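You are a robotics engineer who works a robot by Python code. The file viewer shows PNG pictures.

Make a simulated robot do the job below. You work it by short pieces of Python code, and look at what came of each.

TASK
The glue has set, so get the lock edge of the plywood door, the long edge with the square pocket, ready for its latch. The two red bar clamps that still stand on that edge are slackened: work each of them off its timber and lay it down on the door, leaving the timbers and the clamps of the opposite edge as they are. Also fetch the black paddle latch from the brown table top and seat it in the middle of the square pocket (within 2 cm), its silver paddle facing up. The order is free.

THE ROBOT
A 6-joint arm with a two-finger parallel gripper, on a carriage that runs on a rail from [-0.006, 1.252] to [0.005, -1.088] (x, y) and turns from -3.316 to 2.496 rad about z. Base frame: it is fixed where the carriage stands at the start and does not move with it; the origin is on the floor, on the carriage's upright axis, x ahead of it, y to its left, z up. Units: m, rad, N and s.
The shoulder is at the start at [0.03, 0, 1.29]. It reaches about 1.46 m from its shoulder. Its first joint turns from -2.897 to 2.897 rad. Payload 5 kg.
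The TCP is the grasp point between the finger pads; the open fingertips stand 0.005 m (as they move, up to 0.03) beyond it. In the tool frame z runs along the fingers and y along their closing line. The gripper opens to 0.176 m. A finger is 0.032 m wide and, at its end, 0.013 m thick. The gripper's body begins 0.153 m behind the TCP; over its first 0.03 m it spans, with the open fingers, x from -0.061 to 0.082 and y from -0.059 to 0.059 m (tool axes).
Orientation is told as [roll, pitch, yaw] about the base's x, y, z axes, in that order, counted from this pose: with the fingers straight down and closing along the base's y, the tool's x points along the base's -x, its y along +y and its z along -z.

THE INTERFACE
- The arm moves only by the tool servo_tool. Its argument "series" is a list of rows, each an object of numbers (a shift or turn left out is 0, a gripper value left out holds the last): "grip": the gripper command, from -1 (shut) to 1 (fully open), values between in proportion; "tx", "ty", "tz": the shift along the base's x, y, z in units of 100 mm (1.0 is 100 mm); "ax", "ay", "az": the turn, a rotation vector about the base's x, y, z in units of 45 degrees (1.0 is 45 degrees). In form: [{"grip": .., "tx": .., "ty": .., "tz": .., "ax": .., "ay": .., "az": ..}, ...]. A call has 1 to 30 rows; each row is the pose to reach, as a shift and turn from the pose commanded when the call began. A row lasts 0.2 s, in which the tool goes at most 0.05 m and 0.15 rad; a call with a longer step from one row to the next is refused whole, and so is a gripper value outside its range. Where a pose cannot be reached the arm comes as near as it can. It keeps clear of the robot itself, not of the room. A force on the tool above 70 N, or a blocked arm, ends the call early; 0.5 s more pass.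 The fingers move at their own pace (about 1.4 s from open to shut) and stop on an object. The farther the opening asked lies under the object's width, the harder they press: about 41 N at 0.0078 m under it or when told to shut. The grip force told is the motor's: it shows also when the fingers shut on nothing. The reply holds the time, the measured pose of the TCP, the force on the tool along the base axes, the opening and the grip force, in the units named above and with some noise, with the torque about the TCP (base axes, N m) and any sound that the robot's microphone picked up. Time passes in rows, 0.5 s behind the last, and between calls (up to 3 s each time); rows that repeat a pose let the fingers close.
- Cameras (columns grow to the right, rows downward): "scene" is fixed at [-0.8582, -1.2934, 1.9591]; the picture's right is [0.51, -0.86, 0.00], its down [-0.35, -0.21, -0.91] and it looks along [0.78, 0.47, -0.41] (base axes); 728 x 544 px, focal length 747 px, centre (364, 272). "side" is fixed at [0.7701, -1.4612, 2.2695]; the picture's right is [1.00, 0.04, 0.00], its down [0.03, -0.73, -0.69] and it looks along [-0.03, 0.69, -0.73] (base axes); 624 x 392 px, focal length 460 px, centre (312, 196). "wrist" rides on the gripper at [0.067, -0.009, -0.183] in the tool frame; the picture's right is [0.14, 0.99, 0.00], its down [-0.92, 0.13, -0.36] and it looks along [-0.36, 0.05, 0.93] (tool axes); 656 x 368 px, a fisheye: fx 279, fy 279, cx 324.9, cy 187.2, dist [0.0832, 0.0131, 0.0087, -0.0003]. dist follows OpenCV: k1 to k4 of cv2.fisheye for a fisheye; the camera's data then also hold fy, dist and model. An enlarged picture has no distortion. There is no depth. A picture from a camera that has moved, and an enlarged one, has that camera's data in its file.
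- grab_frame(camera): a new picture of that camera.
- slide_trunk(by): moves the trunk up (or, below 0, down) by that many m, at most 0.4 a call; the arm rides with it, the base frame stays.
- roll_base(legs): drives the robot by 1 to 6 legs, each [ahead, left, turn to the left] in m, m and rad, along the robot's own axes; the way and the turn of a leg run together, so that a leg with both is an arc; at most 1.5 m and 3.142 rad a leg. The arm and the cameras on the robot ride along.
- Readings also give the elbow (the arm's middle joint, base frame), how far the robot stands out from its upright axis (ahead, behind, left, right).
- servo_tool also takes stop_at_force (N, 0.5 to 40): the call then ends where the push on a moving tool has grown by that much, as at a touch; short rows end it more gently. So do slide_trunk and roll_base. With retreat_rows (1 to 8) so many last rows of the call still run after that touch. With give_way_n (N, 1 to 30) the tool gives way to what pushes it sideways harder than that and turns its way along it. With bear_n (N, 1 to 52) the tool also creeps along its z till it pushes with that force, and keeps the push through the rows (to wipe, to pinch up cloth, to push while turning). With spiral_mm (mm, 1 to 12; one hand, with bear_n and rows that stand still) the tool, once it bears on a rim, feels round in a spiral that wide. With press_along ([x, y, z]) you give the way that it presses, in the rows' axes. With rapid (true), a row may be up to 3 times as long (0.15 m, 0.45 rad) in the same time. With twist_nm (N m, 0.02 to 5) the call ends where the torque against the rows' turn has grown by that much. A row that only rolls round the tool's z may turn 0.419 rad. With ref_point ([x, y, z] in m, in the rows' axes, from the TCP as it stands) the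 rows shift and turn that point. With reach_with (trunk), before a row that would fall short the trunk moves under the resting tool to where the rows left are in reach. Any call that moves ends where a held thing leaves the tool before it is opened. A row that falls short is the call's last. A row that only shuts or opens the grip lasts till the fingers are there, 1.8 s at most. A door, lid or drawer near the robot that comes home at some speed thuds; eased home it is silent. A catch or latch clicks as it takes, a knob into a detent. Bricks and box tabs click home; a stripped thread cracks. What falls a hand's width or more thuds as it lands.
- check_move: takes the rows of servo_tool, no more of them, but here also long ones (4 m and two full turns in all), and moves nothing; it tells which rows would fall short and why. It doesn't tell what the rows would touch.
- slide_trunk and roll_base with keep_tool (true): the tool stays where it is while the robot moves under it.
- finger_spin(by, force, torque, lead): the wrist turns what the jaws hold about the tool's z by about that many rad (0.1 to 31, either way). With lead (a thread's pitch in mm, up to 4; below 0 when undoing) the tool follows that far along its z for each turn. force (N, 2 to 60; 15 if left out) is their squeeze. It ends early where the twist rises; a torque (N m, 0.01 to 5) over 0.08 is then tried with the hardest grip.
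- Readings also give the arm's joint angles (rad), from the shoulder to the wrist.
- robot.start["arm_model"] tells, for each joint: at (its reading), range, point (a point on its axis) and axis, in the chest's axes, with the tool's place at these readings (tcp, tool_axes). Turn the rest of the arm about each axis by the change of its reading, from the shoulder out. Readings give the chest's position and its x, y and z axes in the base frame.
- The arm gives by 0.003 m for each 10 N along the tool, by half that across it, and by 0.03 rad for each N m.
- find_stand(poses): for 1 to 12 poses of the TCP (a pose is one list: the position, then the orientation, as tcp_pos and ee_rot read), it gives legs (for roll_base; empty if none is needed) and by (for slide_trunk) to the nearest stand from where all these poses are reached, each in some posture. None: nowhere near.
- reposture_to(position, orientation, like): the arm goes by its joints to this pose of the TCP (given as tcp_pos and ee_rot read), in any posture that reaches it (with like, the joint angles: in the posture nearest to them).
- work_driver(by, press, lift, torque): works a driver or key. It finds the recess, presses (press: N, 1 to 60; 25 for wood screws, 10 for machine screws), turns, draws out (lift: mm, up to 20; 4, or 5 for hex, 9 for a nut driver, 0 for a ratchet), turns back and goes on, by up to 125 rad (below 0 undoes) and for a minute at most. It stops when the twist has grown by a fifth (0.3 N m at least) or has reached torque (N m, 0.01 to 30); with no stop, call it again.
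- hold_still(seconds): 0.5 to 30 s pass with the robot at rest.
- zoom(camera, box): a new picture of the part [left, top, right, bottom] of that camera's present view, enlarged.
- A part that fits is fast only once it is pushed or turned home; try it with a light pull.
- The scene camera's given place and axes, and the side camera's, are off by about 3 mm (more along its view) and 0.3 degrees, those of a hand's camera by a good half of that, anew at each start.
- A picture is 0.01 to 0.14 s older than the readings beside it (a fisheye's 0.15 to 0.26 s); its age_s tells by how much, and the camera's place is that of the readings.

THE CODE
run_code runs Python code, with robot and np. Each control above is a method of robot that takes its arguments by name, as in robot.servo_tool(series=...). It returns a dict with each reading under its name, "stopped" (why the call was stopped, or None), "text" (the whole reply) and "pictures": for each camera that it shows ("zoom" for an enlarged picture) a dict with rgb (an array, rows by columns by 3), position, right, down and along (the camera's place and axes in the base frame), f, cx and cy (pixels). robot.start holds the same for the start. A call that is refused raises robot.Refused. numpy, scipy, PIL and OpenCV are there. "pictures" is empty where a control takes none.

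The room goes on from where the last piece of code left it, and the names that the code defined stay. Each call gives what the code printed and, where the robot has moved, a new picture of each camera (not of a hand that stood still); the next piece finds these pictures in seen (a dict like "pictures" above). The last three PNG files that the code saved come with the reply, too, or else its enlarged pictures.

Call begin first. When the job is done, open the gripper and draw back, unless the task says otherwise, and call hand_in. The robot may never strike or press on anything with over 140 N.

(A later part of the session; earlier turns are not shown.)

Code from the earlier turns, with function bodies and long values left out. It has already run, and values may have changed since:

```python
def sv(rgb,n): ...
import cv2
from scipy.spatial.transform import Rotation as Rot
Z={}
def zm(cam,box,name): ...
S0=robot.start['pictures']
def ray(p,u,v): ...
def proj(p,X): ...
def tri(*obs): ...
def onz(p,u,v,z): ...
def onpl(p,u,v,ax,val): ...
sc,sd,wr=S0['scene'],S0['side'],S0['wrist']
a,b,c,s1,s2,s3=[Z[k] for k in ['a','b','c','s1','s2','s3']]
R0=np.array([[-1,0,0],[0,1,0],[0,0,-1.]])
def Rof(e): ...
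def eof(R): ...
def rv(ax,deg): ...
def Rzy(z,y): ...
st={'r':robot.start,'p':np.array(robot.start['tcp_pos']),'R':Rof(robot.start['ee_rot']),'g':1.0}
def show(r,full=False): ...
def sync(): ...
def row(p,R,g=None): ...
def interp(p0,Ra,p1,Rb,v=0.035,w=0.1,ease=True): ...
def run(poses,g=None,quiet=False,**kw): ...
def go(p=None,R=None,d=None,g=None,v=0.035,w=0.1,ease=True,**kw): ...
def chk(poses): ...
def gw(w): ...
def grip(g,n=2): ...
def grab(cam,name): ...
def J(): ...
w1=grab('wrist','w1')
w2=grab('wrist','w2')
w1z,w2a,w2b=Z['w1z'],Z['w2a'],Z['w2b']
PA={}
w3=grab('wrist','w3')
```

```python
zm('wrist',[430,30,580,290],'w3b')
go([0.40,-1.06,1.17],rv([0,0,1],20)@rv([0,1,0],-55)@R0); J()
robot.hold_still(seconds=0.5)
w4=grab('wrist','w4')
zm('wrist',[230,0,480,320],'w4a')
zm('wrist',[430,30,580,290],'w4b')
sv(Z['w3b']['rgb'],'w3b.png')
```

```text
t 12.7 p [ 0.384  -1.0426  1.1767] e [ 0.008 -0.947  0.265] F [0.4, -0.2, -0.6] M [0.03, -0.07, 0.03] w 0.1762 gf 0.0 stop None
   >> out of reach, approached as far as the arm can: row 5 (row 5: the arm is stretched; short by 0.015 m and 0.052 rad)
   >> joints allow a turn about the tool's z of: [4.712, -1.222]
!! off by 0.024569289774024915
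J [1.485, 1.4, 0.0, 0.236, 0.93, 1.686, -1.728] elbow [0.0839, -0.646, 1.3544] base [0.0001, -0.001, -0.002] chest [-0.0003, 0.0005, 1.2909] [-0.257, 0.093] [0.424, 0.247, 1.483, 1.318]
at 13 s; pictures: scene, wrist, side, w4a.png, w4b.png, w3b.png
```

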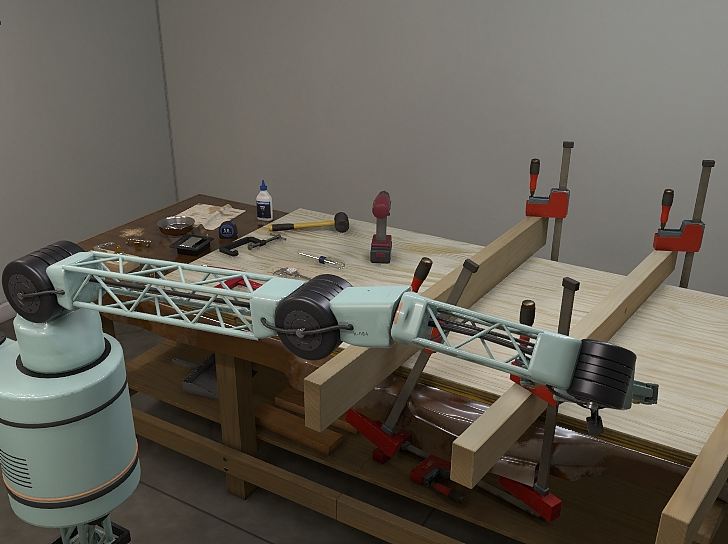

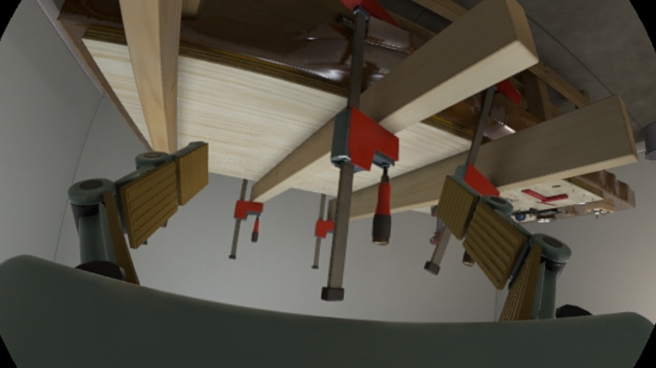

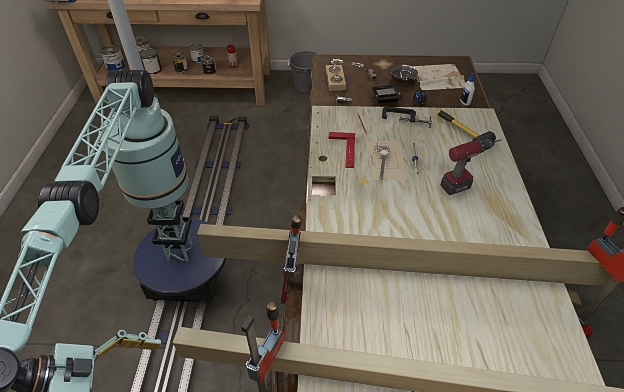

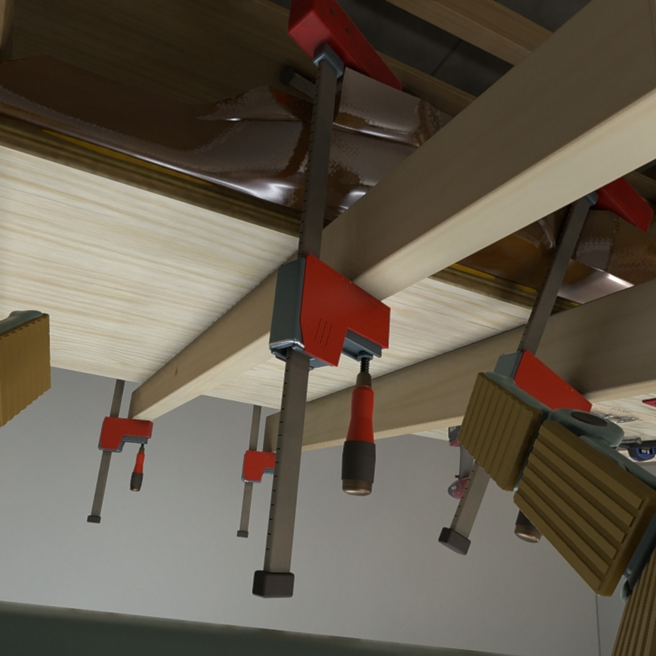

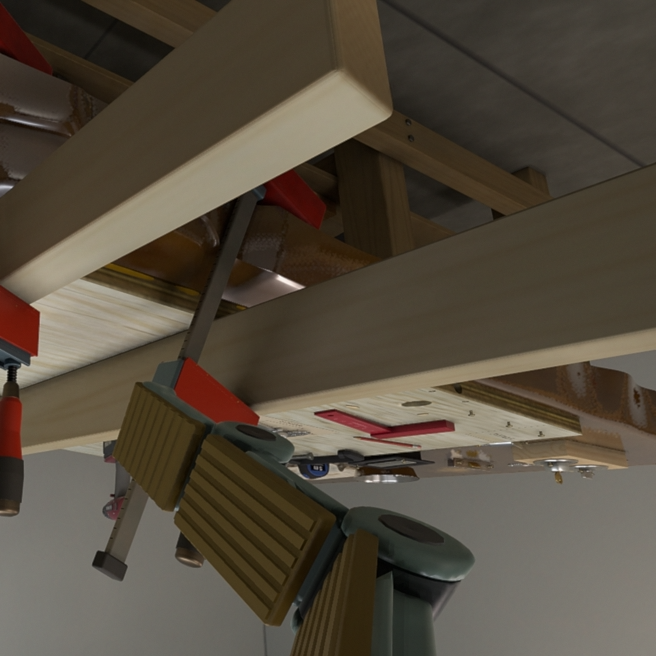

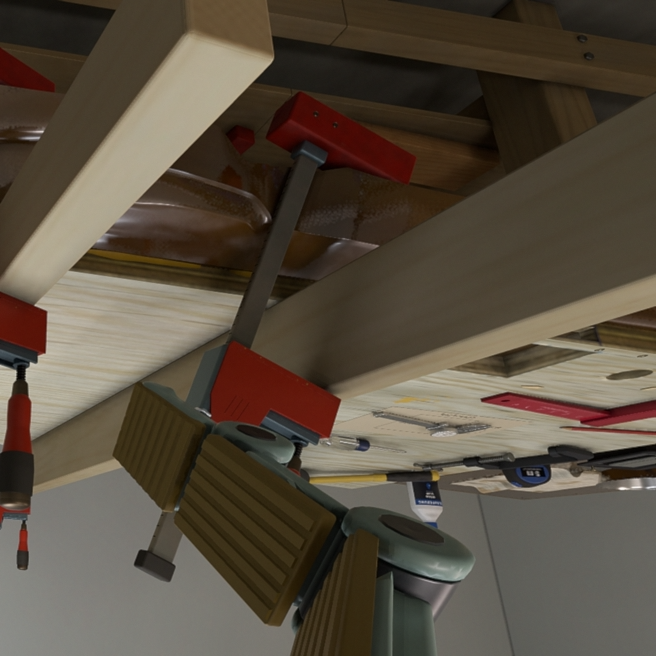

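```python
go([0.33,-0.75,1.25],rv([0,1,0],-55)@R0); J()
w3a,w3b,w4a,w4b=[Z[k] for k in ['w3a','w3b','w4a','w4b']]
p1,p2=Z['p1'],Z['p2']
OBS={
'A_nose_b':[(w1z,431,155),(w2a,385,480),(a,292,181),(w3b,341,399),(w4b,259,414)],
'A_nose_t':[(w1z,405,206),(w2a,366,528),(a,308,148),(w3b,329,438)],
'A_back_b':[(w1z,293,75),(w2a,250,408),(a,390,251),(w3b,232,340),(w4b,187,358)],
'A_step_t':[(w1z,298,205),(w2a,258,531),(a,384,158)],
'A_cap':[(w1z,168,355),(a,483,48),(s1,303,150),(w3b,154,565),(w4b,109,565)],
'A_handle':[(w1z,304,357),(a,379,36),(s1,317,48)],
'A_collar':[(w2a,376,192),(a,290,426),(s1,284,295),(w3b,309,153)],
'A_low_bb':[(w2a,360,125),(a,297,492),(w3b,300,92)],
'A_low_nb':[(w3b,416,156),(a,190,404),(w4b,326,205)],
'A_low_nt':[(w3b,409,182),(a,203,379),(w4b,321,229)],
'B_nose_b':[(w3a,401,328),(w4a,389,307),(b,303,229)],
'B_nose_t':[(w3a,400,371),(w4a,388,349),(b,307,197)],
'B_back_b':[(w3a,291,284),(w4a,307,255),(b,397,284)],
'B_step_t':[(w3a,331,390),(w4a,337,366),(b,368,192)],
'B_cap':[(w3a,265,606),(w4a,273,584),(b,426,38),(s2,225,130)],
'B_handle':[(w3a,370,519),(w4a,357,489),(b,341,77),(s2,321,62),(w2b,351,597)],
'B_collar':[(w3a,319,99),(w4a,328,58),(b,367,452)],
'B_low_bb':[(w3a,297,32),(b,384,517)],
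'pk1':[(p1,311,175),(s3,394,130)],'pk2':[(p1,134,291),(s3,212,127)],'pk3':[(p1,579,251),(s3,396,274)],'pk4':[(p1,408,373),(s3,209,271)],
'scr1':[(p1,136,306),(s3,198,134)],'scr2':[(p1,467,406),(s3,189,311)],
'sqhole':[(p1,241,38),(s3,507,30)],
'lscr1':[(p2,281,287),(c,210,200)],'lscr2':[(p2,430,183),(c,388,180)],
}
from scipy.optimize import least_squares
def cid(p):
    if np.allclose(p['position'],sc['position']): return 0
    if np.allclose(p['position'],sd['position']): return 1
    return 2
def corr(p,C):
    i=cid(p); q=dict(p); w=C[i,:3]; t=C[i,3:]
    if i==2 and 'Rt' in p:
        w=p['Rt']@w; t=p['Rt']@t
    Rm=Rot.from_rotvec(w).as_matrix()
    for k in ['right','down','along']: q[k]=Rm@p[k]
    q['position']=p['position']+t
    return q
Rc=np.array([S0['wrist'][k] for k in ['right','down','along']]).T
Rcam_t=Rof(robot.start['ee_rot']).T@Rc
def toolR(w): return np.array([w[k] for k in ['right','down','along']]).T@Rcam_t.T
for w,zs in [(w1,[w1z]),(w2,[w2a,w2b]),(w3,[w3a,w3b]),(w4,[w4a,w4b])]:
    for z in zs+[w]: z['Rt']=toolR(w)
def BA(OBS):
    names=list(OBS); X0=np.array([tri(*OBS[n])[0] for n in names])
    def res(x):
        C=x[:18].reshape(3,6); X=x[18:].reshape(-1,3); out=[]
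        cache={}
        for n,P in zip(names,X):
            for p,u,v in OBS[n]:
                if id(p) not in cache: cache[id(p)]=corr(p,C)
                out+=list((proj(cache[id(p)],P)-[u,v])/2.0)
        sig=np.array([[0.004]*3+[0.003]*3]*2+[[0.0025]*3+[0.0018]*3])
        return np.r_[out,(C/sig).ravel()]
    s=least_squares(res,np.r_[np.zeros(18),X0.ravel()],loss='soft_l1')
    C=s.x[:18].reshape(3,6); P=dict(zip(names,s.x[18:].reshape(-1,3)))
    return C,P
CC,P=BA(OBS); print(CC)
for n in P: print(n,P[n],[round(float(np.linalg.norm(proj(corr(p,CC),P[n])-[u,v])),1) for p,u,v in OBS[n]])
```

```text
t 16.0 p [ 0.3317 -0.7496  1.2497] e [-0.009 -0.956  0.005] F [-0.6, -0.1, -0.1] M [0.0, 0.02, 0.03] w 0.1762 gf 0.0 stop None
   >> joints allow a turn about the tool's z of: [5.236, -0.524]
J [1.531, 0.639, 0.0, 1.841, 1.194, 1.073, -2.374] elbow [0.0468, -0.4214, 1.7833] base [0.0001, -0.001, -0.002] chest [-0.0004, 0.0005, 1.2908] [-0.257, 0.093] [0.345, 0.247, 1.483, 1.318]
[[-0.0037  0.0023  0.0004 -0.0006 -0.0003 -0.0009]
 [ 0.0008  0.001  -0.0029  0.0004  0.0011  0.0003]
 [ 0.0002 -0.0007  0.0004 -0.0001 -0.0013 -0.0003]]
A_nose_b [ 0.6554 -0.4735  1.031 ] [0.3, 0.9, 0.7, 0.6, 3.4]
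A_nose_t [ 0.6593 -0.4903  1.0769] [0.8, 1.0, 0.5, 0.8]
A_back_b [ 0.6458 -0.6021  0.9837] [0.4, 0.4, 0.6, 0.7, 0.6]
A_step_t [ 0.6583 -0.5841  1.0899] [0.9, 0.6, 0.6]
A_cap [ 0.6862 -0.6782  1.2313] [0.3, 0.8, 1.7, 0.5, 1.5]
A_handle [ 0.6893 -0.5579  1.2171] [0.9, 0.8, 0.4]
A_collar [ 0.636  -0.4857  0.7131] [0.9, 0.7, 0.8, 0.4]
A_low_bb [ 0.6112 -0.5113  0.6444] [0.6, 0.7, 1.6]
A_low_nb [ 0.6241 -0.3539  0.7031] [0.9, 0.7, 1.6]
A_low_nt [ 0.6219 -0.3743  0.7487] [0.8, 0.5, 0.9]
B_nose_b [ 0.636  -0.8165  0.9835] [0.8, 1.1, 0.8]
B_nose_t [ 0.6266 -0.8206  1.0372] [1.8, 0.6, 1.7]
B_back_b [ 0.5765 -0.9479  0.9875] [0.4, 0.4, 0.9]
B_step_t [ 0.5962 -0.898   1.0818] [1.0, 0.8, 1.0]
B_cap [ 0.5991 -0.9409  1.2809] [1.5, 0.8, 0.6, 1.0]
B_handle [ 0.6424 -0.841   1.1907] [2.4, 1.1, 0.2, 0.4, 0.4]
B_collar [ 0.5941 -0.9356  0.7301] [0.7, 1.7, 1.0]
B_low_bb [ 0.5716 -0.9701  0.6646] [0.1, 0.1]
pk1 [ 0.8183 -0.0278  0.8827] [0.3, 0.4]
pk2 [ 0.7178 -0.028   0.8833] [0.8, 1.6]
pk3 [ 0.8195 -0.1384  0.8826] [0.9, 1.7]
pk4 [ 0.7202 -0.1379  0.8822] [0.1, 0.2]
scr1 [ 0.7104 -0.0344  0.8829] [0.3, 0.4]
scr2 [ 0.7108 -0.1679  0.883 ] [0.2, 0.4]
sqhole [0.8816 0.0485 0.8897] [0.1, 0.1]
lscr1 [1.0331 0.5787 0.8903] [0.3, 0.4]
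lscr2 [1.1532 0.6045 0.8906] [0.4, 0.6]
at 16 s; pictures: scene, wrist, side
```

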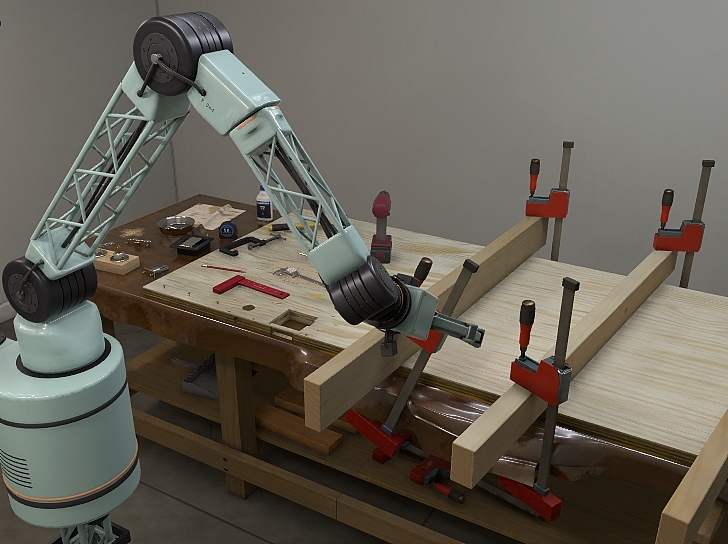

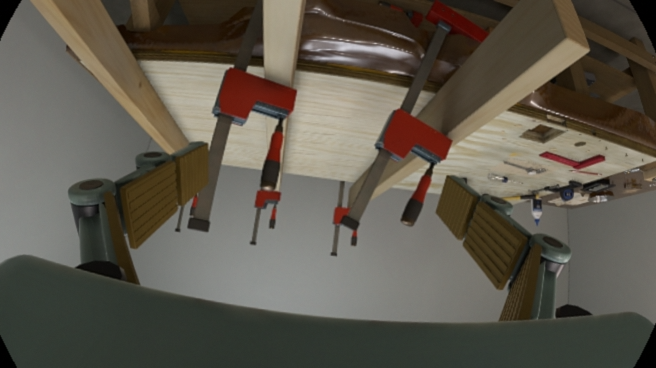

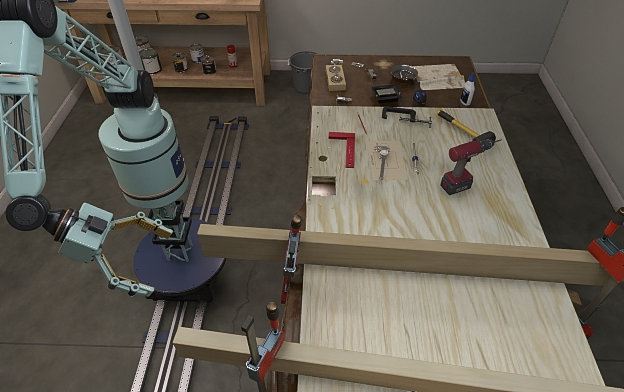

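```python
def nrm(v): v=np.array(v,float); return v/np.linalg.norm(v)
FR={}
for k in 'AB':
    u=nrm(P[k+'_cap']-P[k+'_collar'])
    j=(P[k+'_nose_b']-P[k+'_back_b'])+(P[k+'_handle']-P[k+'_cap'])
    if k=='A': j=j+P['A_low_nb']-P['A_low_bb']
    j=nrm(j-u*(j@u)); n=np.cross(j,u)
    FR[k]=(P[k+'_cap'],np.stack([n,j,u],1))
    print(k,'n',n,'j',j,'u',u)
    for q in P:
        if q.startswith(k+'_'): print('  ',q,FR[k][1].T@(P[q]-FR[k][0]))
scC,sdC=corr(sc,CC),corr(sd,CC)
ZD=0.8828
print('door corners',onz(sdC,311.5,106,ZD),onz(sdC,506,108,ZD),onz(sdC,298,391,ZD),onz(sdC,589,360,ZD))
print('timber1 base -y side',onz(sdC,304,264,ZD),onz(sdC,560,284,ZD))
print('timber2 base -y side',onz(sdC,299,376,ZD))
print('t1 end',tri((corr(w2,CC),559,124),(scC,304.5,378),(sdC,200.5,224.5)),tri((scC,320,385),(sdC,198,233)))
print('t2 end',tri((scC,452.5,441),(sdC,178,329)),tri((corr(w2b,CC),178,52),(scC,475,451),(sdC,173,342)))
print('t1 top far',onz(sdC,588,251,1.022),onz(sdC,598,263,1.022))
print('t2 top far',onz(sdC,600,386,0.985), onz(scC,655,250,.985),onz(scC,676,252,.985))
print('t3',onz(scC,662,513,.985),onz(scC,727,428,.985))
print('door front',onz(scC,143,287,ZD),onz(scC,694,455,ZD), 'door back',onz(scC,727,297,ZD))
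print('drill',onz(sdC,445,194,ZD),onz(sdC,472,187,ZD))
w5=seen['wrist']; w5['Rt']=toolR(w5)
```

```text
A n [ 0.9932 -0.0379 -0.1102] j [0.0736 0.9372 0.341 ] u [ 0.0904 -0.3468  0.9336]
   A_nose_b [-0.0162  0.1213 -0.2607]
   A_nose_t [-0.0168  0.1215 -0.2117]
   A_back_b [-0.0157 -0.0161 -0.2612]
   A_step_t [-0.0157  0.038  -0.1671]
   A_cap [0. 0. 0.]
   A_handle [ 0.0001  0.1082 -0.0547]
   A_collar [ 0.     -0.     -0.5551]
   A_low_bb [-0.0161 -0.0492 -0.6126]
   A_low_nb [-0.0157  0.1192 -0.6112]
   A_low_nt [-0.0221  0.1156 -0.5618]
B n [ 0.9118 -0.4104 -0.0121] j [0.4105 0.9118 0.0052] u [ 0.0089 -0.0098  0.9999]
   B_nose_b [-0.0138  0.1271 -0.2983]
   B_nose_t [-0.0213  0.1198 -0.2446]
   B_back_b [-0.0142 -0.0171 -0.2935]
   B_step_t [-0.0178  0.0369 -0.1996]
   B_cap [0. 0. 0.]
   B_handle [-0.0004  0.1085 -0.0908]
   B_collar [-0.     -0.     -0.5508]
   B_low_bb [-0.0056 -0.0411 -0.6162]
door corners [0.6954 0.4842 0.8828] [1.6807 0.5019 0.8828] [ 0.7088 -0.9436  0.8828] [ 1.6053 -0.8165  0.8828]
timber1 base -y side [ 0.7044 -0.4888  0.8828] [ 1.6071 -0.5413  0.8828]
timber2 base -y side [ 0.7092 -0.8989  0.8828]
t1 end (array([ 0.3365, -0.4275,  1.0205]), [0.0013, 0.0022, 0.0019]) (array([ 0.3364, -0.4689,  1.019 ]), [0.0013, 0.0013])
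t2 end (array([ 0.34  , -0.8054,  0.9854]), [0.0052, 0.0052]) (array([ 0.3358, -0.8528,  0.9845]), [0.0009, 0.001, 0.0003])
t1 top far [ 1.6599 -0.4995  1.022 ] [ 1.6744 -0.5477  1.022 ]
t2 top far [ 1.5462 -0.9378  0.985 ] [ 1.6493 -0.9517  0.985 ] [ 1.6675 -1.0159  0.985 ]
t3 [ 0.345  -1.2211  0.985 ] [ 0.6894 -1.2905  0.985 ]
door front [0.7    0.4852 0.8828] [ 0.7032 -1.239   0.8828] door back [ 1.6204 -1.1985  0.8828]
drill [ 1.2744 -0.1157  0.8828] [ 1.3951 -0.0704  0.8828]
at 16 s; pictures: none, as the robot has not moved
```

```python
AM=robot.start['arm_model']
AT=np.array(AM['at']);RG=np.array(AM['range']);PT=np.array(AM['point']);AX=np.array(AM['axis'])
T0p=np.array(AM['tcp']);T0R=np.array(AM['tool_axes']).T
IDX=[0,1,3,4,5,6]
def fk(q,chest,head=0.0):
    Rm=rv([0,0,1],np.degrees(head)) if head else np.eye(3); t=np.array(chest,float); pts=[];axs=[]
    for i in IDX:
        pts.append(Rm@PT[i]+t); axs.append(Rm@nrm(AX[i]))
        Ri=Rot.from_rotvec(nrm(AX[i])*(q[i]-AT[i])).as_matrix()
        t=t+Rm@(PT[i]-Ri@PT[i]); Rm=Rm@Ri
    return Rm@T0p+t,Rm@T0R,np.array(pts),np.array(axs)
def ik(p,R,q0,chest,head=0.0):
    q=np.array(q0,float)
    for it in range(100):
        pp,RR,pts,axs=fk(q,chest,head)
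        e=np.r_[p-pp,Rot.from_matrix(R@RR.T).as_rotvec()*0.3]
        if np.linalg.norm(e)<1e-5: break
        Jm=np.vstack([np.cross(axs,pp-pts).T,axs.T*0.3])
        dq=Jm.T@np.linalg.solve(Jm@Jm.T+1e-4*np.eye(6),e)
        dq*=min(1,0.3/np.abs(dq).max()); q[IDX]+=dq
    return q,np.linalg.norm(e)
r=st['r']; print(fk(r['joint angles'],r['chest position'])[0],r['tcp_pos'])
def sim(poses,q0,chest,every=1):
    q=np.array(q0,float)
    for i,(p,R) in enumerate(poses):
        q,e=ik(np.array(p),R,q,chest); pts=fk(q,chest)[2]
        bad=[k for k in IDX if q[k]<RG[k,0]+0.03 or q[k]>RG[k,1]-0.03]
        if i%every==0 or bad or e>1e-3 or i==len(poses)-1: print(i,np.round(p,3),np.round(q[IDX],2),'el',np.round(pts[2],2),'wr',np.round(pts[4],2),'ERR %.3f'%e if e>1e-3 else '',bad or '')
    return q
def toolA(Fm,phi,up=True):
    n,j,u=Fm.T; z=n*np.cos(np.radians(phi))+u*np.sin(np.radians(phi))
    return Rzy(z,-j if up else j)
oA,FA=FR['A']; oB,FB=FR['B']
gA=oA-0.13*FA[:,2]; gB=oB-0.16*FB[:,2]
print(gA,gB)
for up in (True,False):
  for by in (-0.1,-0.25,-0.4):
    print('up',up,'base',by)
    chest=[0,by,1.29]
    RA=toolA(FA,8,up); poses=[(gA-0.018*RA[:,2],RA)]
    Ru=toolA(np.eye(3),8,up)
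    poses+=[(np.array([0.62,-0.69,1.16]),Ru),(np.array([0.62,-0.69,1.41]),Ru)]
    for th in (0,15,30,45,60,75,90):
        Rm=rv([0,1,0],th); g=np.array([0.75,-0.73,0.883])+Rm@np.array([-0.018,0,0.48]); Rt=rv([0,1,0],min(th,72))@Ru
        poses.append((g-0.018*Rt[:,2],Rt))
    sim(poses,[1,0.6,0,2,1.6,1.4,0 if up else -2.9],chest)
```

```text
[ 0.3317 -0.749   1.2502] [0.3317, -0.7496, 1.2497]
[ 0.6744 -0.6331  1.1099] [ 0.5976 -0.9394  1.1209]
up True base -0.1
0 [ 0.657 -0.632  1.11 ] [1.04 1.05 2.19 2.18 1.65 0.27] el [ 0.33 -0.61  1.58] wr [ 0.32 -0.6   1.1 ]  
1 [ 0.62 -0.69  1.16] [1.16 1.04 2.07 1.99 1.7  0.03] el [ 0.26 -0.63  1.58] wr [ 0.29 -0.69  1.11]  
2 [ 0.62 -0.69  1.41] [1.16 0.64 2.11 2.01 1.55 0.35] el [ 0.2  -0.49  1.78] wr [ 0.29 -0.69  1.36]  
3 [ 0.714 -0.73   1.36 ] [1.06 0.77 1.94 2.1  1.5  0.37] el [ 0.27 -0.52  1.72] wr [ 0.38 -0.73  1.31]  
4 [ 0.839 -0.73   1.353] [0.92 0.74 1.75 2.04 1.09 0.58] el [ 0.31 -0.47  1.74] wr [ 0.51 -0.73  1.39]  
5 [ 0.958 -0.73   1.314] [0.79 0.8  1.48 1.78 0.74 0.93] el [ 0.38 -0.45  1.71] wr [ 0.65 -0.73  1.44]  
6 [ 1.062 -0.73   1.246] [0.69 0.95 1.11 1.13 0.6  1.63] el [ 0.46 -0.45  1.63] wr [ 0.8  -0.73  1.45]  
7 [ 1.146 -0.73   1.153] [0.61 1.28 0.43 0.46 0.92 2.35] el [ 0.55 -0.46  1.43] wr [ 0.94 -0.73  1.42]  
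8 [ 1.201 -0.73   1.041] [0.55 1.35 0.43 0.25 0.94 2.51] el [ 0.58 -0.44  1.39] wr [ 0.98 -0.68  1.33] ERR 0.071 
9 [ 1.222 -0.73   0.917] [0.54 1.46 0.43 0.25 0.83 2.5 ] el [ 0.59 -0.43  1.32] wr [ 0.98 -0.67  1.22] ERR 0.089 
up True base -0.25
0 [ 0.657 -0.632  1.11 ] [0.87 1.08 2.44 2.31 1.86 0.07] el [ 0.41 -0.71  1.56] wr [ 0.32 -0.6   1.1 ]  
1 [ 0.62 -0.69  1.16] [ 1.04  1.04  2.35  2.06  1.83 -0.22] el [ 0.33 -0.75  1.58] wr [ 0.29 -0.69  1.11]  
2 [ 0.62 -0.69  1.41] [1.04 0.56 2.4  2.12 1.62 0.16] el [ 0.22 -0.58  1.82] wr [ 0.29 -0.69  1.36]  
3 [ 0.714 -0.73   1.36 ] [0.93 0.69 2.23 2.22 1.58 0.18] el [ 0.3  -0.61  1.76] wr [ 0.38 -0.73  1.31]  
4 [ 0.839 -0.73   1.353] [0.79 0.63 2.03 2.25 1.12 0.38] el [ 0.33 -0.55  1.79] wr [ 0.51 -0.73  1.39]  
5 [ 0.958 -0.73   1.314] [0.66 0.68 1.75 2.07 0.71 0.66] el [ 0.38 -0.52  1.77] wr [ 0.65 -0.73  1.44]  
6 [ 1.062 -0.73   1.246] [0.56 0.82 1.41 1.43 0.44 1.36] el [ 0.46 -0.52  1.7 ] wr [ 0.8  -0.73  1.45]  
7 [ 1.146 -0.73   1.153] [0.49 1.05 0.97 0.54 0.59 2.29] el [ 0.55 -0.52  1.58] wr [ 0.94 -0.73  1.42]  
8 [ 1.201 -0.73   1.041] [0.44 1.44 0.2  0.21 1.09 2.65] el [ 0.62 -0.53  1.33] wr [ 1.05 -0.73  1.34] ERR 0.013 
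9 [ 1.222 -0.73   0.917] [0.43 1.55 0.2  0.21 0.97 2.63] el [ 0.62 -0.52  1.26] wr [ 1.05 -0.72  1.22] ERR 0.034 
up True base -0.4
0 [ 0.657 -0.632  1.11 ] [ 0.6   1.18  2.64  2.5   2.17 -0.03] el [ 0.54 -0.75  1.5 ] wr [ 0.32 -0.6   1.1 ]  [3, 5]
1 [ 0.62 -0.69  1.16] [ 0.84  1.12  2.59  2.15  2.06 -0.47] el [ 0.43 -0.85  1.54] wr [ 0.29 -0.69  1.11]  [3, 5]
2 [ 0.62 -0.69  1.41] [ 0.84  0.51  2.66  2.3   1.73 -0.02] el [ 0.27 -0.67  1.83] wr [ 0.29 -0.69  1.36]  [3]
3 [ 0.714 -0.73   1.36 ] [0.75 0.64 2.47 2.39 1.69 0.02] el [ 0.34 -0.69  1.78] wr [ 0.38 -0.73  1.31]  
4 [ 0.839 -0.73   1.353] [0.6  0.55 2.24 2.48 1.17 0.21] el [ 0.34 -0.61  1.82] wr [ 0.51 -0.73  1.39]  
5 [ 0.958 -0.73   1.314] [0.49 0.59 1.95 2.39 0.69 0.42] el [ 0.38 -0.59  1.8 ] wr [ 0.65 -0.73  1.44]  
6 [ 1.062 -0.73   1.246] [0.41 0.73 1.62 1.83 0.33 1.04] el [ 0.46 -0.58  1.74] wr [ 0.8  -0.73  1.45]  
7 [ 1.146 -0.73   1.153] [0.35 0.94 1.21 0.55 0.41 2.35] el [ 0.55 -0.59  1.64] wr [ 0.94 -0.73  1.42]  
8 [ 1.201 -0.73   1.041] [0.31 1.21 0.74 0.2  0.76 2.72] el [ 0.62 -0.59  1.48] wr [ 1.06 -0.73  1.34]  
9 [ 1.222 -0.73   0.917] [0.31 1.39 0.59 0.2  0.74 2.72] el [ 0.65 -0.59  1.36] wr [ 1.08 -0.73  1.22]  
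up False base -0.1
0 [ 0.657 -0.632  1.11 ] [ 1.04  1.05  2.19  2.18  1.65 -2.88] el [ 0.33 -0.6   1.58] wr [ 0.32 -0.6   1.1 ]  
1 [ 0.62 -0.69  1.16] [ 1.16  1.04  2.07  1.99  1.7  -3.11] el [ 0.26 -0.63  1.58] wr [ 0.29 -0.69  1.11]  [6]
2 [ 0.62 -0.69  1.41] [ 1.16  0.64  2.11  2.01  1.55 -2.79] el [ 0.2  -0.49  1.78] wr [ 0.29 -0.69  1.36]  
3 [ 0.714 -0.73   1.36 ] [ 1.06  0.77  1.94  2.1   1.5  -2.77] el [ 0.27 -0.52  1.72] wr [ 0.38 -0.73  1.31]  
4 [ 0.839 -0.73   1.353] [ 0.92  0.74  1.75  2.04  1.09 -2.57] el [ 0.31 -0.47  1.74] wr [ 0.51 -0.73  1.39]  
5 [ 0.958 -0.73   1.314] [ 0.79  0.8   1.48  1.78  0.74 -2.21] el [ 0.38 -0.45  1.71] wr [ 0.65 -0.73  1.44]  
6 [ 1.062 -0.73   1.246] [ 0.69  0.95  1.11  1.13  0.6  -1.51] el [ 0.46 -0.45  1.63] wr [ 0.8  -0.73  1.45]  
7 [ 1.146 -0.73   1.153] [ 0.61  1.28  0.42  0.46  0.92 -0.79] el [ 0.55 -0.46  1.43] wr [ 0.94 -0.73  1.42]  
8 [ 1.201 -0.73   1.041] [ 0.55  1.35  0.42  0.25  0.94 -0.63] el [ 0.58 -0.44  1.39] wr [ 0.98 -0.68  1.33] ERR 0.071 
9 [ 1.222 -0.73   0.917] [ 0.54  1.46  0.42  0.25  0.83 -0.64] el [ 0.59 -0.43  1.32] wr [ 0.98 -0.67  1.22] ERR 0.089 
up False base -0.25
0 [ 0.657 -0.632  1.11 ] [ 0.87  1.08  2.44  2.31  1.86 -3.07] el [ 0.41 -0.71  1.56] wr [ 0.32 -0.6   1.1 ]  [6]
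1 [ 0.62 -0.69  1.16] [ 1.04  1.04  2.35  2.06  1.83 -3.36] el [ 0.33 -0.75  1.58] wr [ 0.29 -0.69  1.11]  [6]
2 [ 0.62 -0.69  1.41] [ 1.04  0.56  2.4   2.12  1.62 -2.98] el [ 0.22 -0.58  1.82] wr [ 0.29 -0.69  1.36]  [6]
3 [ 0.714 -0.73   1.36 ] [ 0.93  0.69  2.23  2.22  1.58 -2.96] el [ 0.3  -0.61  1.76] wr [ 0.38 -0.73  1.31]  
4 [ 0.839 -0.73   1.353] [ 0.79  0.63  2.03  2.25  1.12 -2.77] el [ 0.33 -0.55  1.79] wr [ 0.51 -0.73  1.39]  
5 [ 0.958 -0.73   1.314] [ 0.66  0.68  1.75  2.07  0.71 -2.48] el [ 0.38 -0.52  1.77] wr [ 0.65 -0.73  1.44]  
6 [ 1.062 -0.73   1.246] [ 0.56  0.82  1.41  1.43  0.44 -1.78] el [ 0.46 -0.52  1.7 ] wr [ 0.8  -0.73  1.45]  
7 [ 1.146 -0.73   1.153] [ 0.49  1.05  0.97  0.54  0.59 -0.86] el [ 0.55 -0.52  1.58] wr [ 0.94 -0.73  1.42]  
8 [ 1.201 -0.73   1.041] [ 0.44  1.44  0.22  0.21  1.08 -0.5 ] el [ 0.62 -0.53  1.33] wr [ 1.05 -0.73  1.34] ERR 0.013 
9 [ 1.222 -0.73   0.917] [ 0.43  1.55  0.22  0.21  0.96 -0.51] el [ 0.62 -0.52  1.26] wr [ 1.05 -0.72  1.22] ERR 0.034 
up False base -0.4
0 [ 0.657 -0.632  1.11 ] [ 0.6   1.18  2.64  2.5   2.17 -3.18] el [ 0.54 -0.75  1.5 ] wr [ 0.32 -0.6   1.1 ]  [3, 5, 6]
1 [ 0.62 -0.69  1.16] [ 0.84  1.12  2.59  2.15  2.06 -3.61] el [ 0.43 -0.85  1.54] wr [ 0.29 -0.69  1.11]  [3, 5, 6]
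2 [ 0.62 -0.69  1.41] [ 0.84  0.51  2.66  2.3   1.73 -3.16] el [ 0.27 -0.67  1.84] wr [ 0.29 -0.69  1.36]  [3, 6]
3 [ 0.714 -0.73   1.36 ] [ 0.75  0.64  2.47  2.39  1.69 -3.12] el [ 0.34 -0.69  1.78] wr [ 0.38 -0.73  1.31]  [6]
4 [ 0.839 -0.73   1.353] [ 0.6   0.55  2.24  2.48  1.17 -2.93] el [ 0.34 -0.61  1.82] wr [ 0.51 -0.73  1.39]  
5 [ 0.958 -0.73   1.314] [ 0.49  0.59  1.95  2.39  0.69 -2.72] el [ 0.38 -0.59  1.8 ] wr [ 0.65 -0.73  1.44]  
6 [ 1.062 -0.73   1.246] [ 0.41  0.73  1.62  1.83  0.33 -2.1 ] el [ 0.46 -0.58  1.74] wr [ 0.8  -0.73  1.45]  
7 [ 1.146 -0.73   1.153] [ 0.35  0.94  1.21  0.55  0.41 -0.79] el [ 0.55 -0.59  1.64] wr [ 0.94 -0.73  1.42]  
8 [ 1.201 -0.73   1.041] [ 0.31  1.21  0.74  0.2   0.76 -0.42] el [ 0.62 -0.59  1.48] wr [ 1.06 -0.73  1.34]  
9 [ 1.222 -0.73   0.917] [ 0.31  1.39  0.59  0.2   0.74 -0.42] el [ 0.65 -0.59  1.36] wr [ 1.08 -0.73  1.22]
at 16 s; pictures: none, as the robot has not moved
```

```python
Rh=Rzy([1,0,0],[0,-1,0])   # horizontal, camera up
print(Rh)
go([0.38,-0.64,1.30],rv([0,1,0],-60)@R0,quiet=True)
Rs=st['R']; poses=[(st['p'].copy(),Rs@rv([0,0,1],a_)) for a_ in np.linspace(0,180,25)[1:]]
run(poses); J()
go([0.45,-0.64,1.25],Rh); J()
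grip(gw(0.03)); robot.hold_still(seconds=0.5)
zm('side',[130,200,290,330],'f1')
f1w=grab('wrist','f1w')
```

```text
[[-0.  0.  1.]
 [ 0. -1.  0.]
 [ 1.  0.  0.]]
t 23.0 p [ 0.3804 -0.6395  1.3   ] e [ 0.005  1.048 -3.137] F [0.3, -0.4, -0.2] M [-0.02, 0.05, 0.03] w 0.1762 gf 0.0 stop None
   >> joints allow a turn about the tool's z of: [2.269, -3.665]
J [1.473, 0.501, 0.0, 2.072, 1.344, 1.086, 0.649] elbow [0.0639, -0.3493, 1.8393] base [0.0001, -0.001, -0.002] chest [-0.0005, 0.0009, 1.2909] [-0.257, 0.093] [0.393, 0.247, 1.483, 1.318]
t 25.1 p [ 0.4512 -0.6397  1.251 ] e [ 1.557  1.565 -1.582] F [-0.1, -0.2, -0.5] M [0.04, 0.02, -0.03] w 0.1762 gf 0.0 stop None
   >> joints allow a turn about the tool's z of: [2.793, -3.142]
J [1.435, 0.817, 0.0, 2.117, 1.703, 1.543, 0.199] elbow [0.1004, -0.5006, 1.7023] base [0.0001, -0.001, -0.002] chest [-0.0004, 0.001, 1.2909] [-0.257, 0.093] [0.456, 0.247, 1.483, 1.318]
t 26.8 p [ 0.4512 -0.6402  1.2507] e [ 1.688  1.566 -1.454] F [-0.1, 0.3, 0.7] M [0.03, 0.0, 0.02] w 0.0295 gf 0.0 stop None
   >> mean force: [-0.07, -0.17, 0.01]
   >> joints allow a turn about the tool's z of: [2.793, -3.142]
at 27 s; pictures: scene, wrist, side, f1.png, f1w.png
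```

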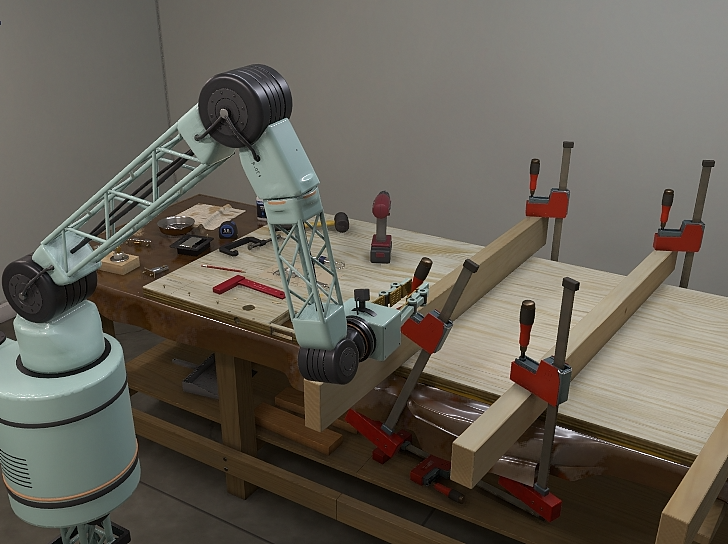

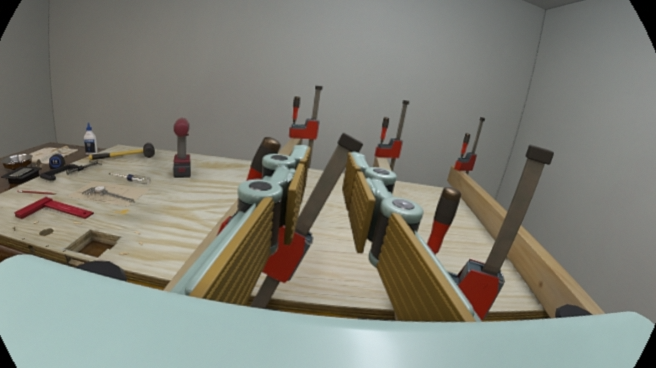

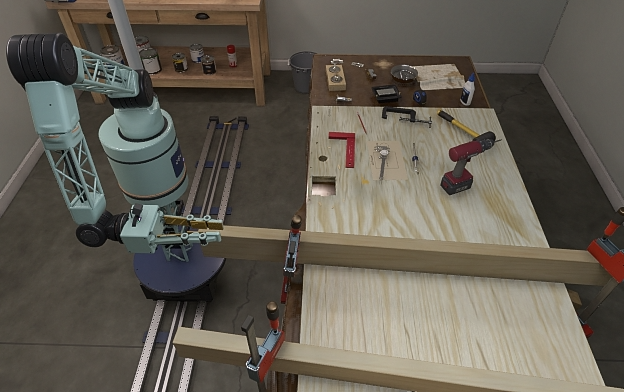

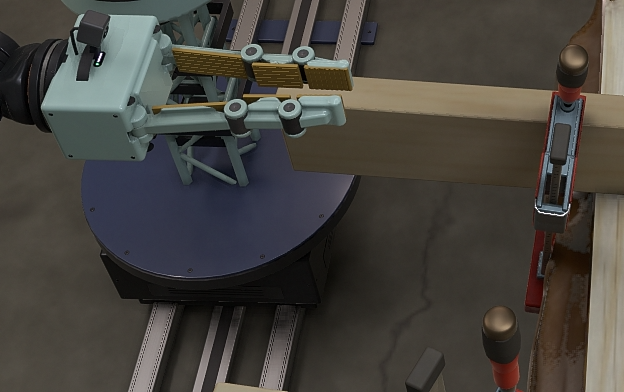

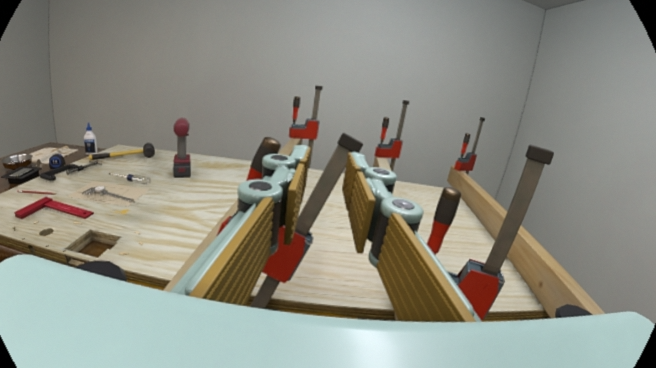

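```python
f1=corr(Z['f1'],CC); tp=np.array(st['r']['tcp_pos'])
for uv in [(350,68),(352,91),(306,66),(309,89)]:
    print(onpl(f1,*uv,1,tp[1]+0.0148)-tp)
zm('wrist',[250,110,410,270],'f2')
f2=Z['f2']; f2['Rt']=toolR(f1w)
for z in (0.0,0.01,0.02,0.03):
    print(z,proj(corr(f2,CC),tp+np.array([z,0.0148,0.016])),proj(corr(f2,CC),tp+np.array([z,-0.0148,0.016])))
zm('scene',[340,270,450,340],'f3')
```

```text
[0.0336 0.0148 0.0181]
[ 0.0306  0.0148 -0.0162]
[-0.0079  0.0148  0.0193]
[-0.0107  0.0148 -0.015 ]
0.0 [250.5808 190.6383] [419.9217 214.4963]
0.01 [253.2317 176.4017] [414.6235 199.2521]
0.02 [255.6437 163.448 ] [409.7993 185.3716]
0.03 [257.8477 151.6113] [405.3881 172.6796]
at 27 s; pictures: f2.png, f3.png
```

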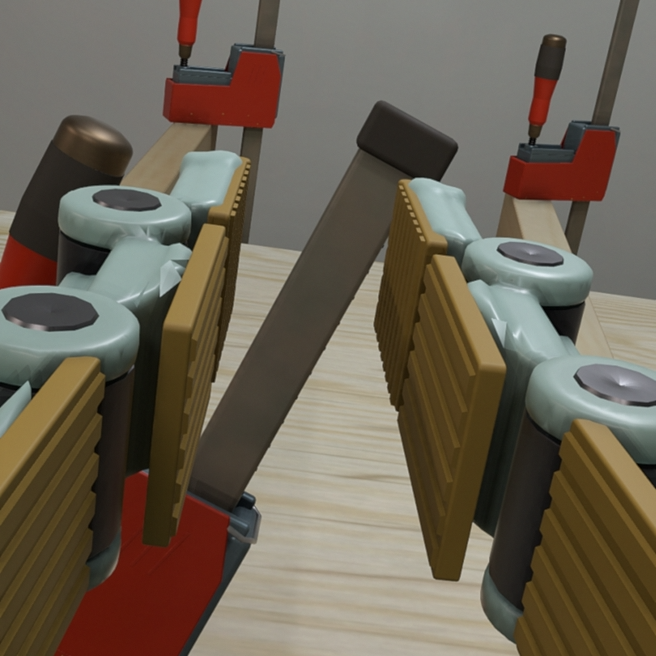

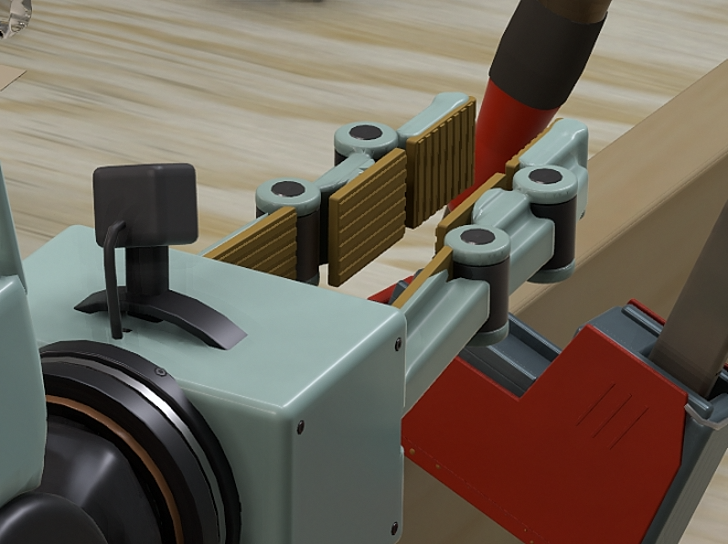

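```python
RA=toolA(FA,6,True); gA=oA-0.125*FA[:,2]; pA=gA-0.015*RA[:,2]
print(gA,pA,RA)
sim([(pA-0.08*RA[:,2],RA),(pA,RA)],st['r']['joint angles'],st['r']['chest position'])
grip(gw(0.075))
go(pA-0.08*RA[:,2],RA,v=0.025,w=0.06); J()
robot.hold_still(seconds=0.5)
def wz(box,name):
    w=robot.grab_frame(camera='wrist')['pictures']['wrist']; p=zm('wrist',box,name); p['Rt']=toolR(w); return corr(p,CC)
def mark(p,pts,name,col=(0,255,0)):
    im=np.ascontiguousarray(p['rgb']).copy()
    for X in pts:
        u,v=proj(p,X); cv2.drawMarker(im,(int(round(u)),int(round(v))),col,cv2.MARKER_CROSS,9,1)
    sv(im,name+'.png')
q=wz([200,20,450,290],'g1')
mark(q,[oA+FA@np.array([-0.0045,s*0.0145,u]) for s in (-1,1) for u in (-0.04,-0.08,-0.125,-0.15)]+[P['A_step_t'],P['A_nose_t'],P['A_nose_b']],'g1')
```

```text
[ 0.6749 -0.6349  1.1146] [ 0.6599 -0.6337  1.1148] [[-0.0139 -0.0736  0.9972]
 [-0.3409 -0.9372 -0.0739]
 [ 0.94   -0.341  -0.012 ]]
0 [ 0.58  -0.628  1.116] [1.22 1.03 2.08 1.99 1.54 0.38] el [ 0.23 -0.54  1.59] wr [ 0.25 -0.6   1.12]  
1 [ 0.66  -0.634  1.115] [1.12 1.04 1.99 2.1  1.5  0.44] el [ 0.29 -0.52  1.58] wr [ 0.33 -0.61  1.12]  
t 28.3 p [ 0.4512 -0.6402  1.2507] e [ 1.688  1.565 -1.454] F [-1.2, 0.3, -0.4] M [0.01, -0.02, -0.01] w 0.0753 gf 0.0 stop None
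   >> mean force: [0.12, 0.03, -0.18]
   >> joints allow a turn about the tool's z of: [2.793, -3.142]
t 30.8 p [ 0.581 -0.627  1.116] e [-1.556  1.226  1.514] F [0.0, 0.3, -0.4] M [0.0, -0.02, 0.0] w 0.0753 gf 0.1 stop None
   >> joints allow a turn about the tool's z of: [2.618, -3.316]
J [1.222, 1.03, 0.0, 2.075, 1.991, 1.552, 0.377] elbow [0.2268, -0.5431, 1.5838] base [0.0001, -0.001, -0.002] chest [-0.0005, 0.0009, 1.2909] [-0.257, 0.093] [0.614, 0.247, 1.483, 1.318]
at 31 s; pictures: scene, wrist, side, g1.png
```

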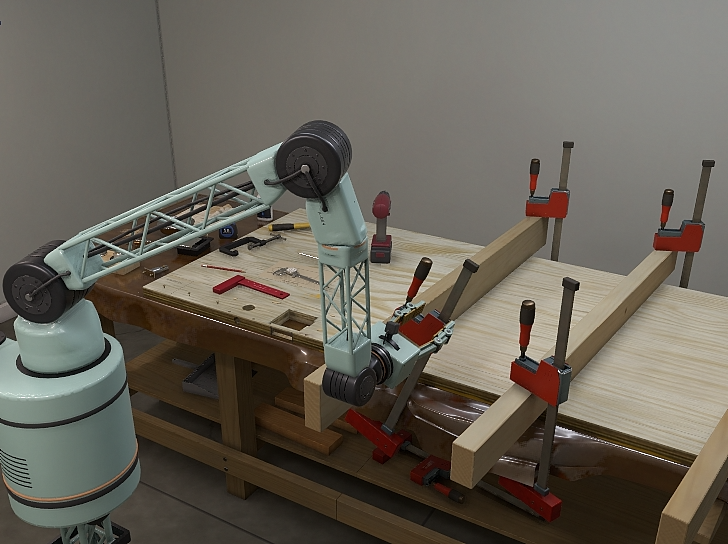

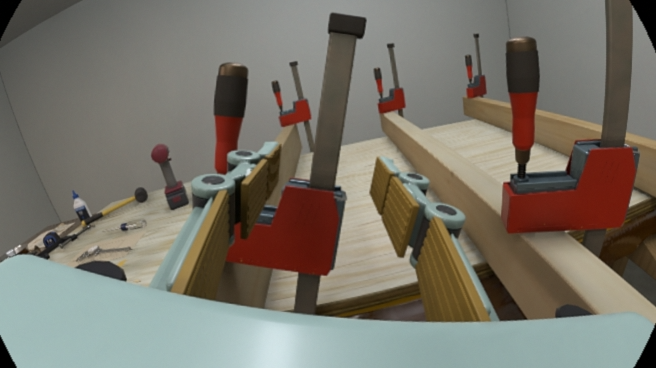

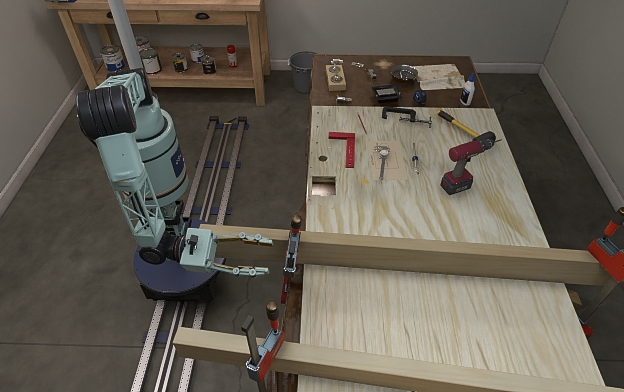

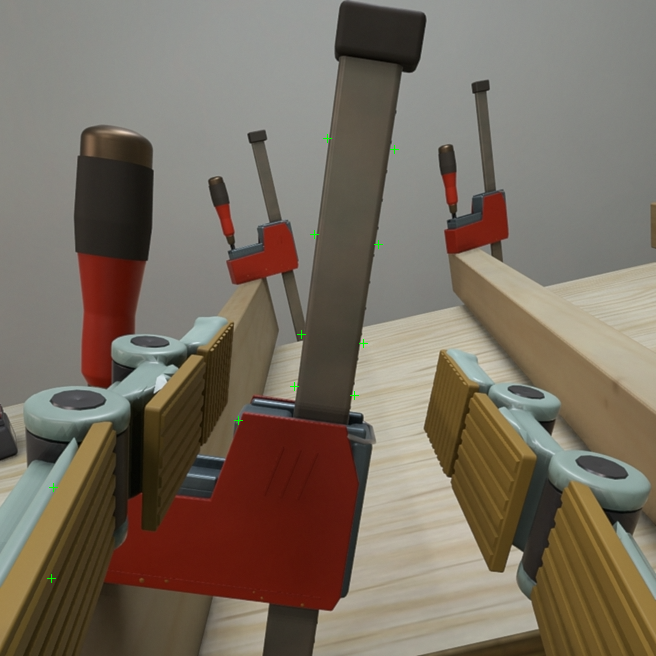

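```python
go(pA,RA,v=0.01,stop_at_force=4); J()
robot.hold_still(seconds=0.5)
q=wz([200,20,450,290],'g1')
zm('side',[250,215,330,300],'g2')
zm('scene',[380,250,500,370],'g3')
```

```text
t 35.0 p [ 0.6615 -0.633   1.1147] e [-1.55   1.227  1.52 ] F [0.9, -1.1, 1.1] M [0.01, 0.01, -0.03] w 0.0753 gf 0.0 stop None
   >> joints allow a turn about the tool's z of: [2.443, -3.316]
J [1.115, 1.04, 0.0, 1.991, 2.094, 1.508, 0.438] elbow [0.2875, -0.5238, 1.5824] base [0.0001, -0.001, -0.002] chest [-0.0004, 0.0007, 1.2908] [-0.257, 0.093] [0.694, 0.247, 1.483, 1.318]
at 35 s; pictures: scene, wrist, side, g1.png, g2.png, g3.png
```

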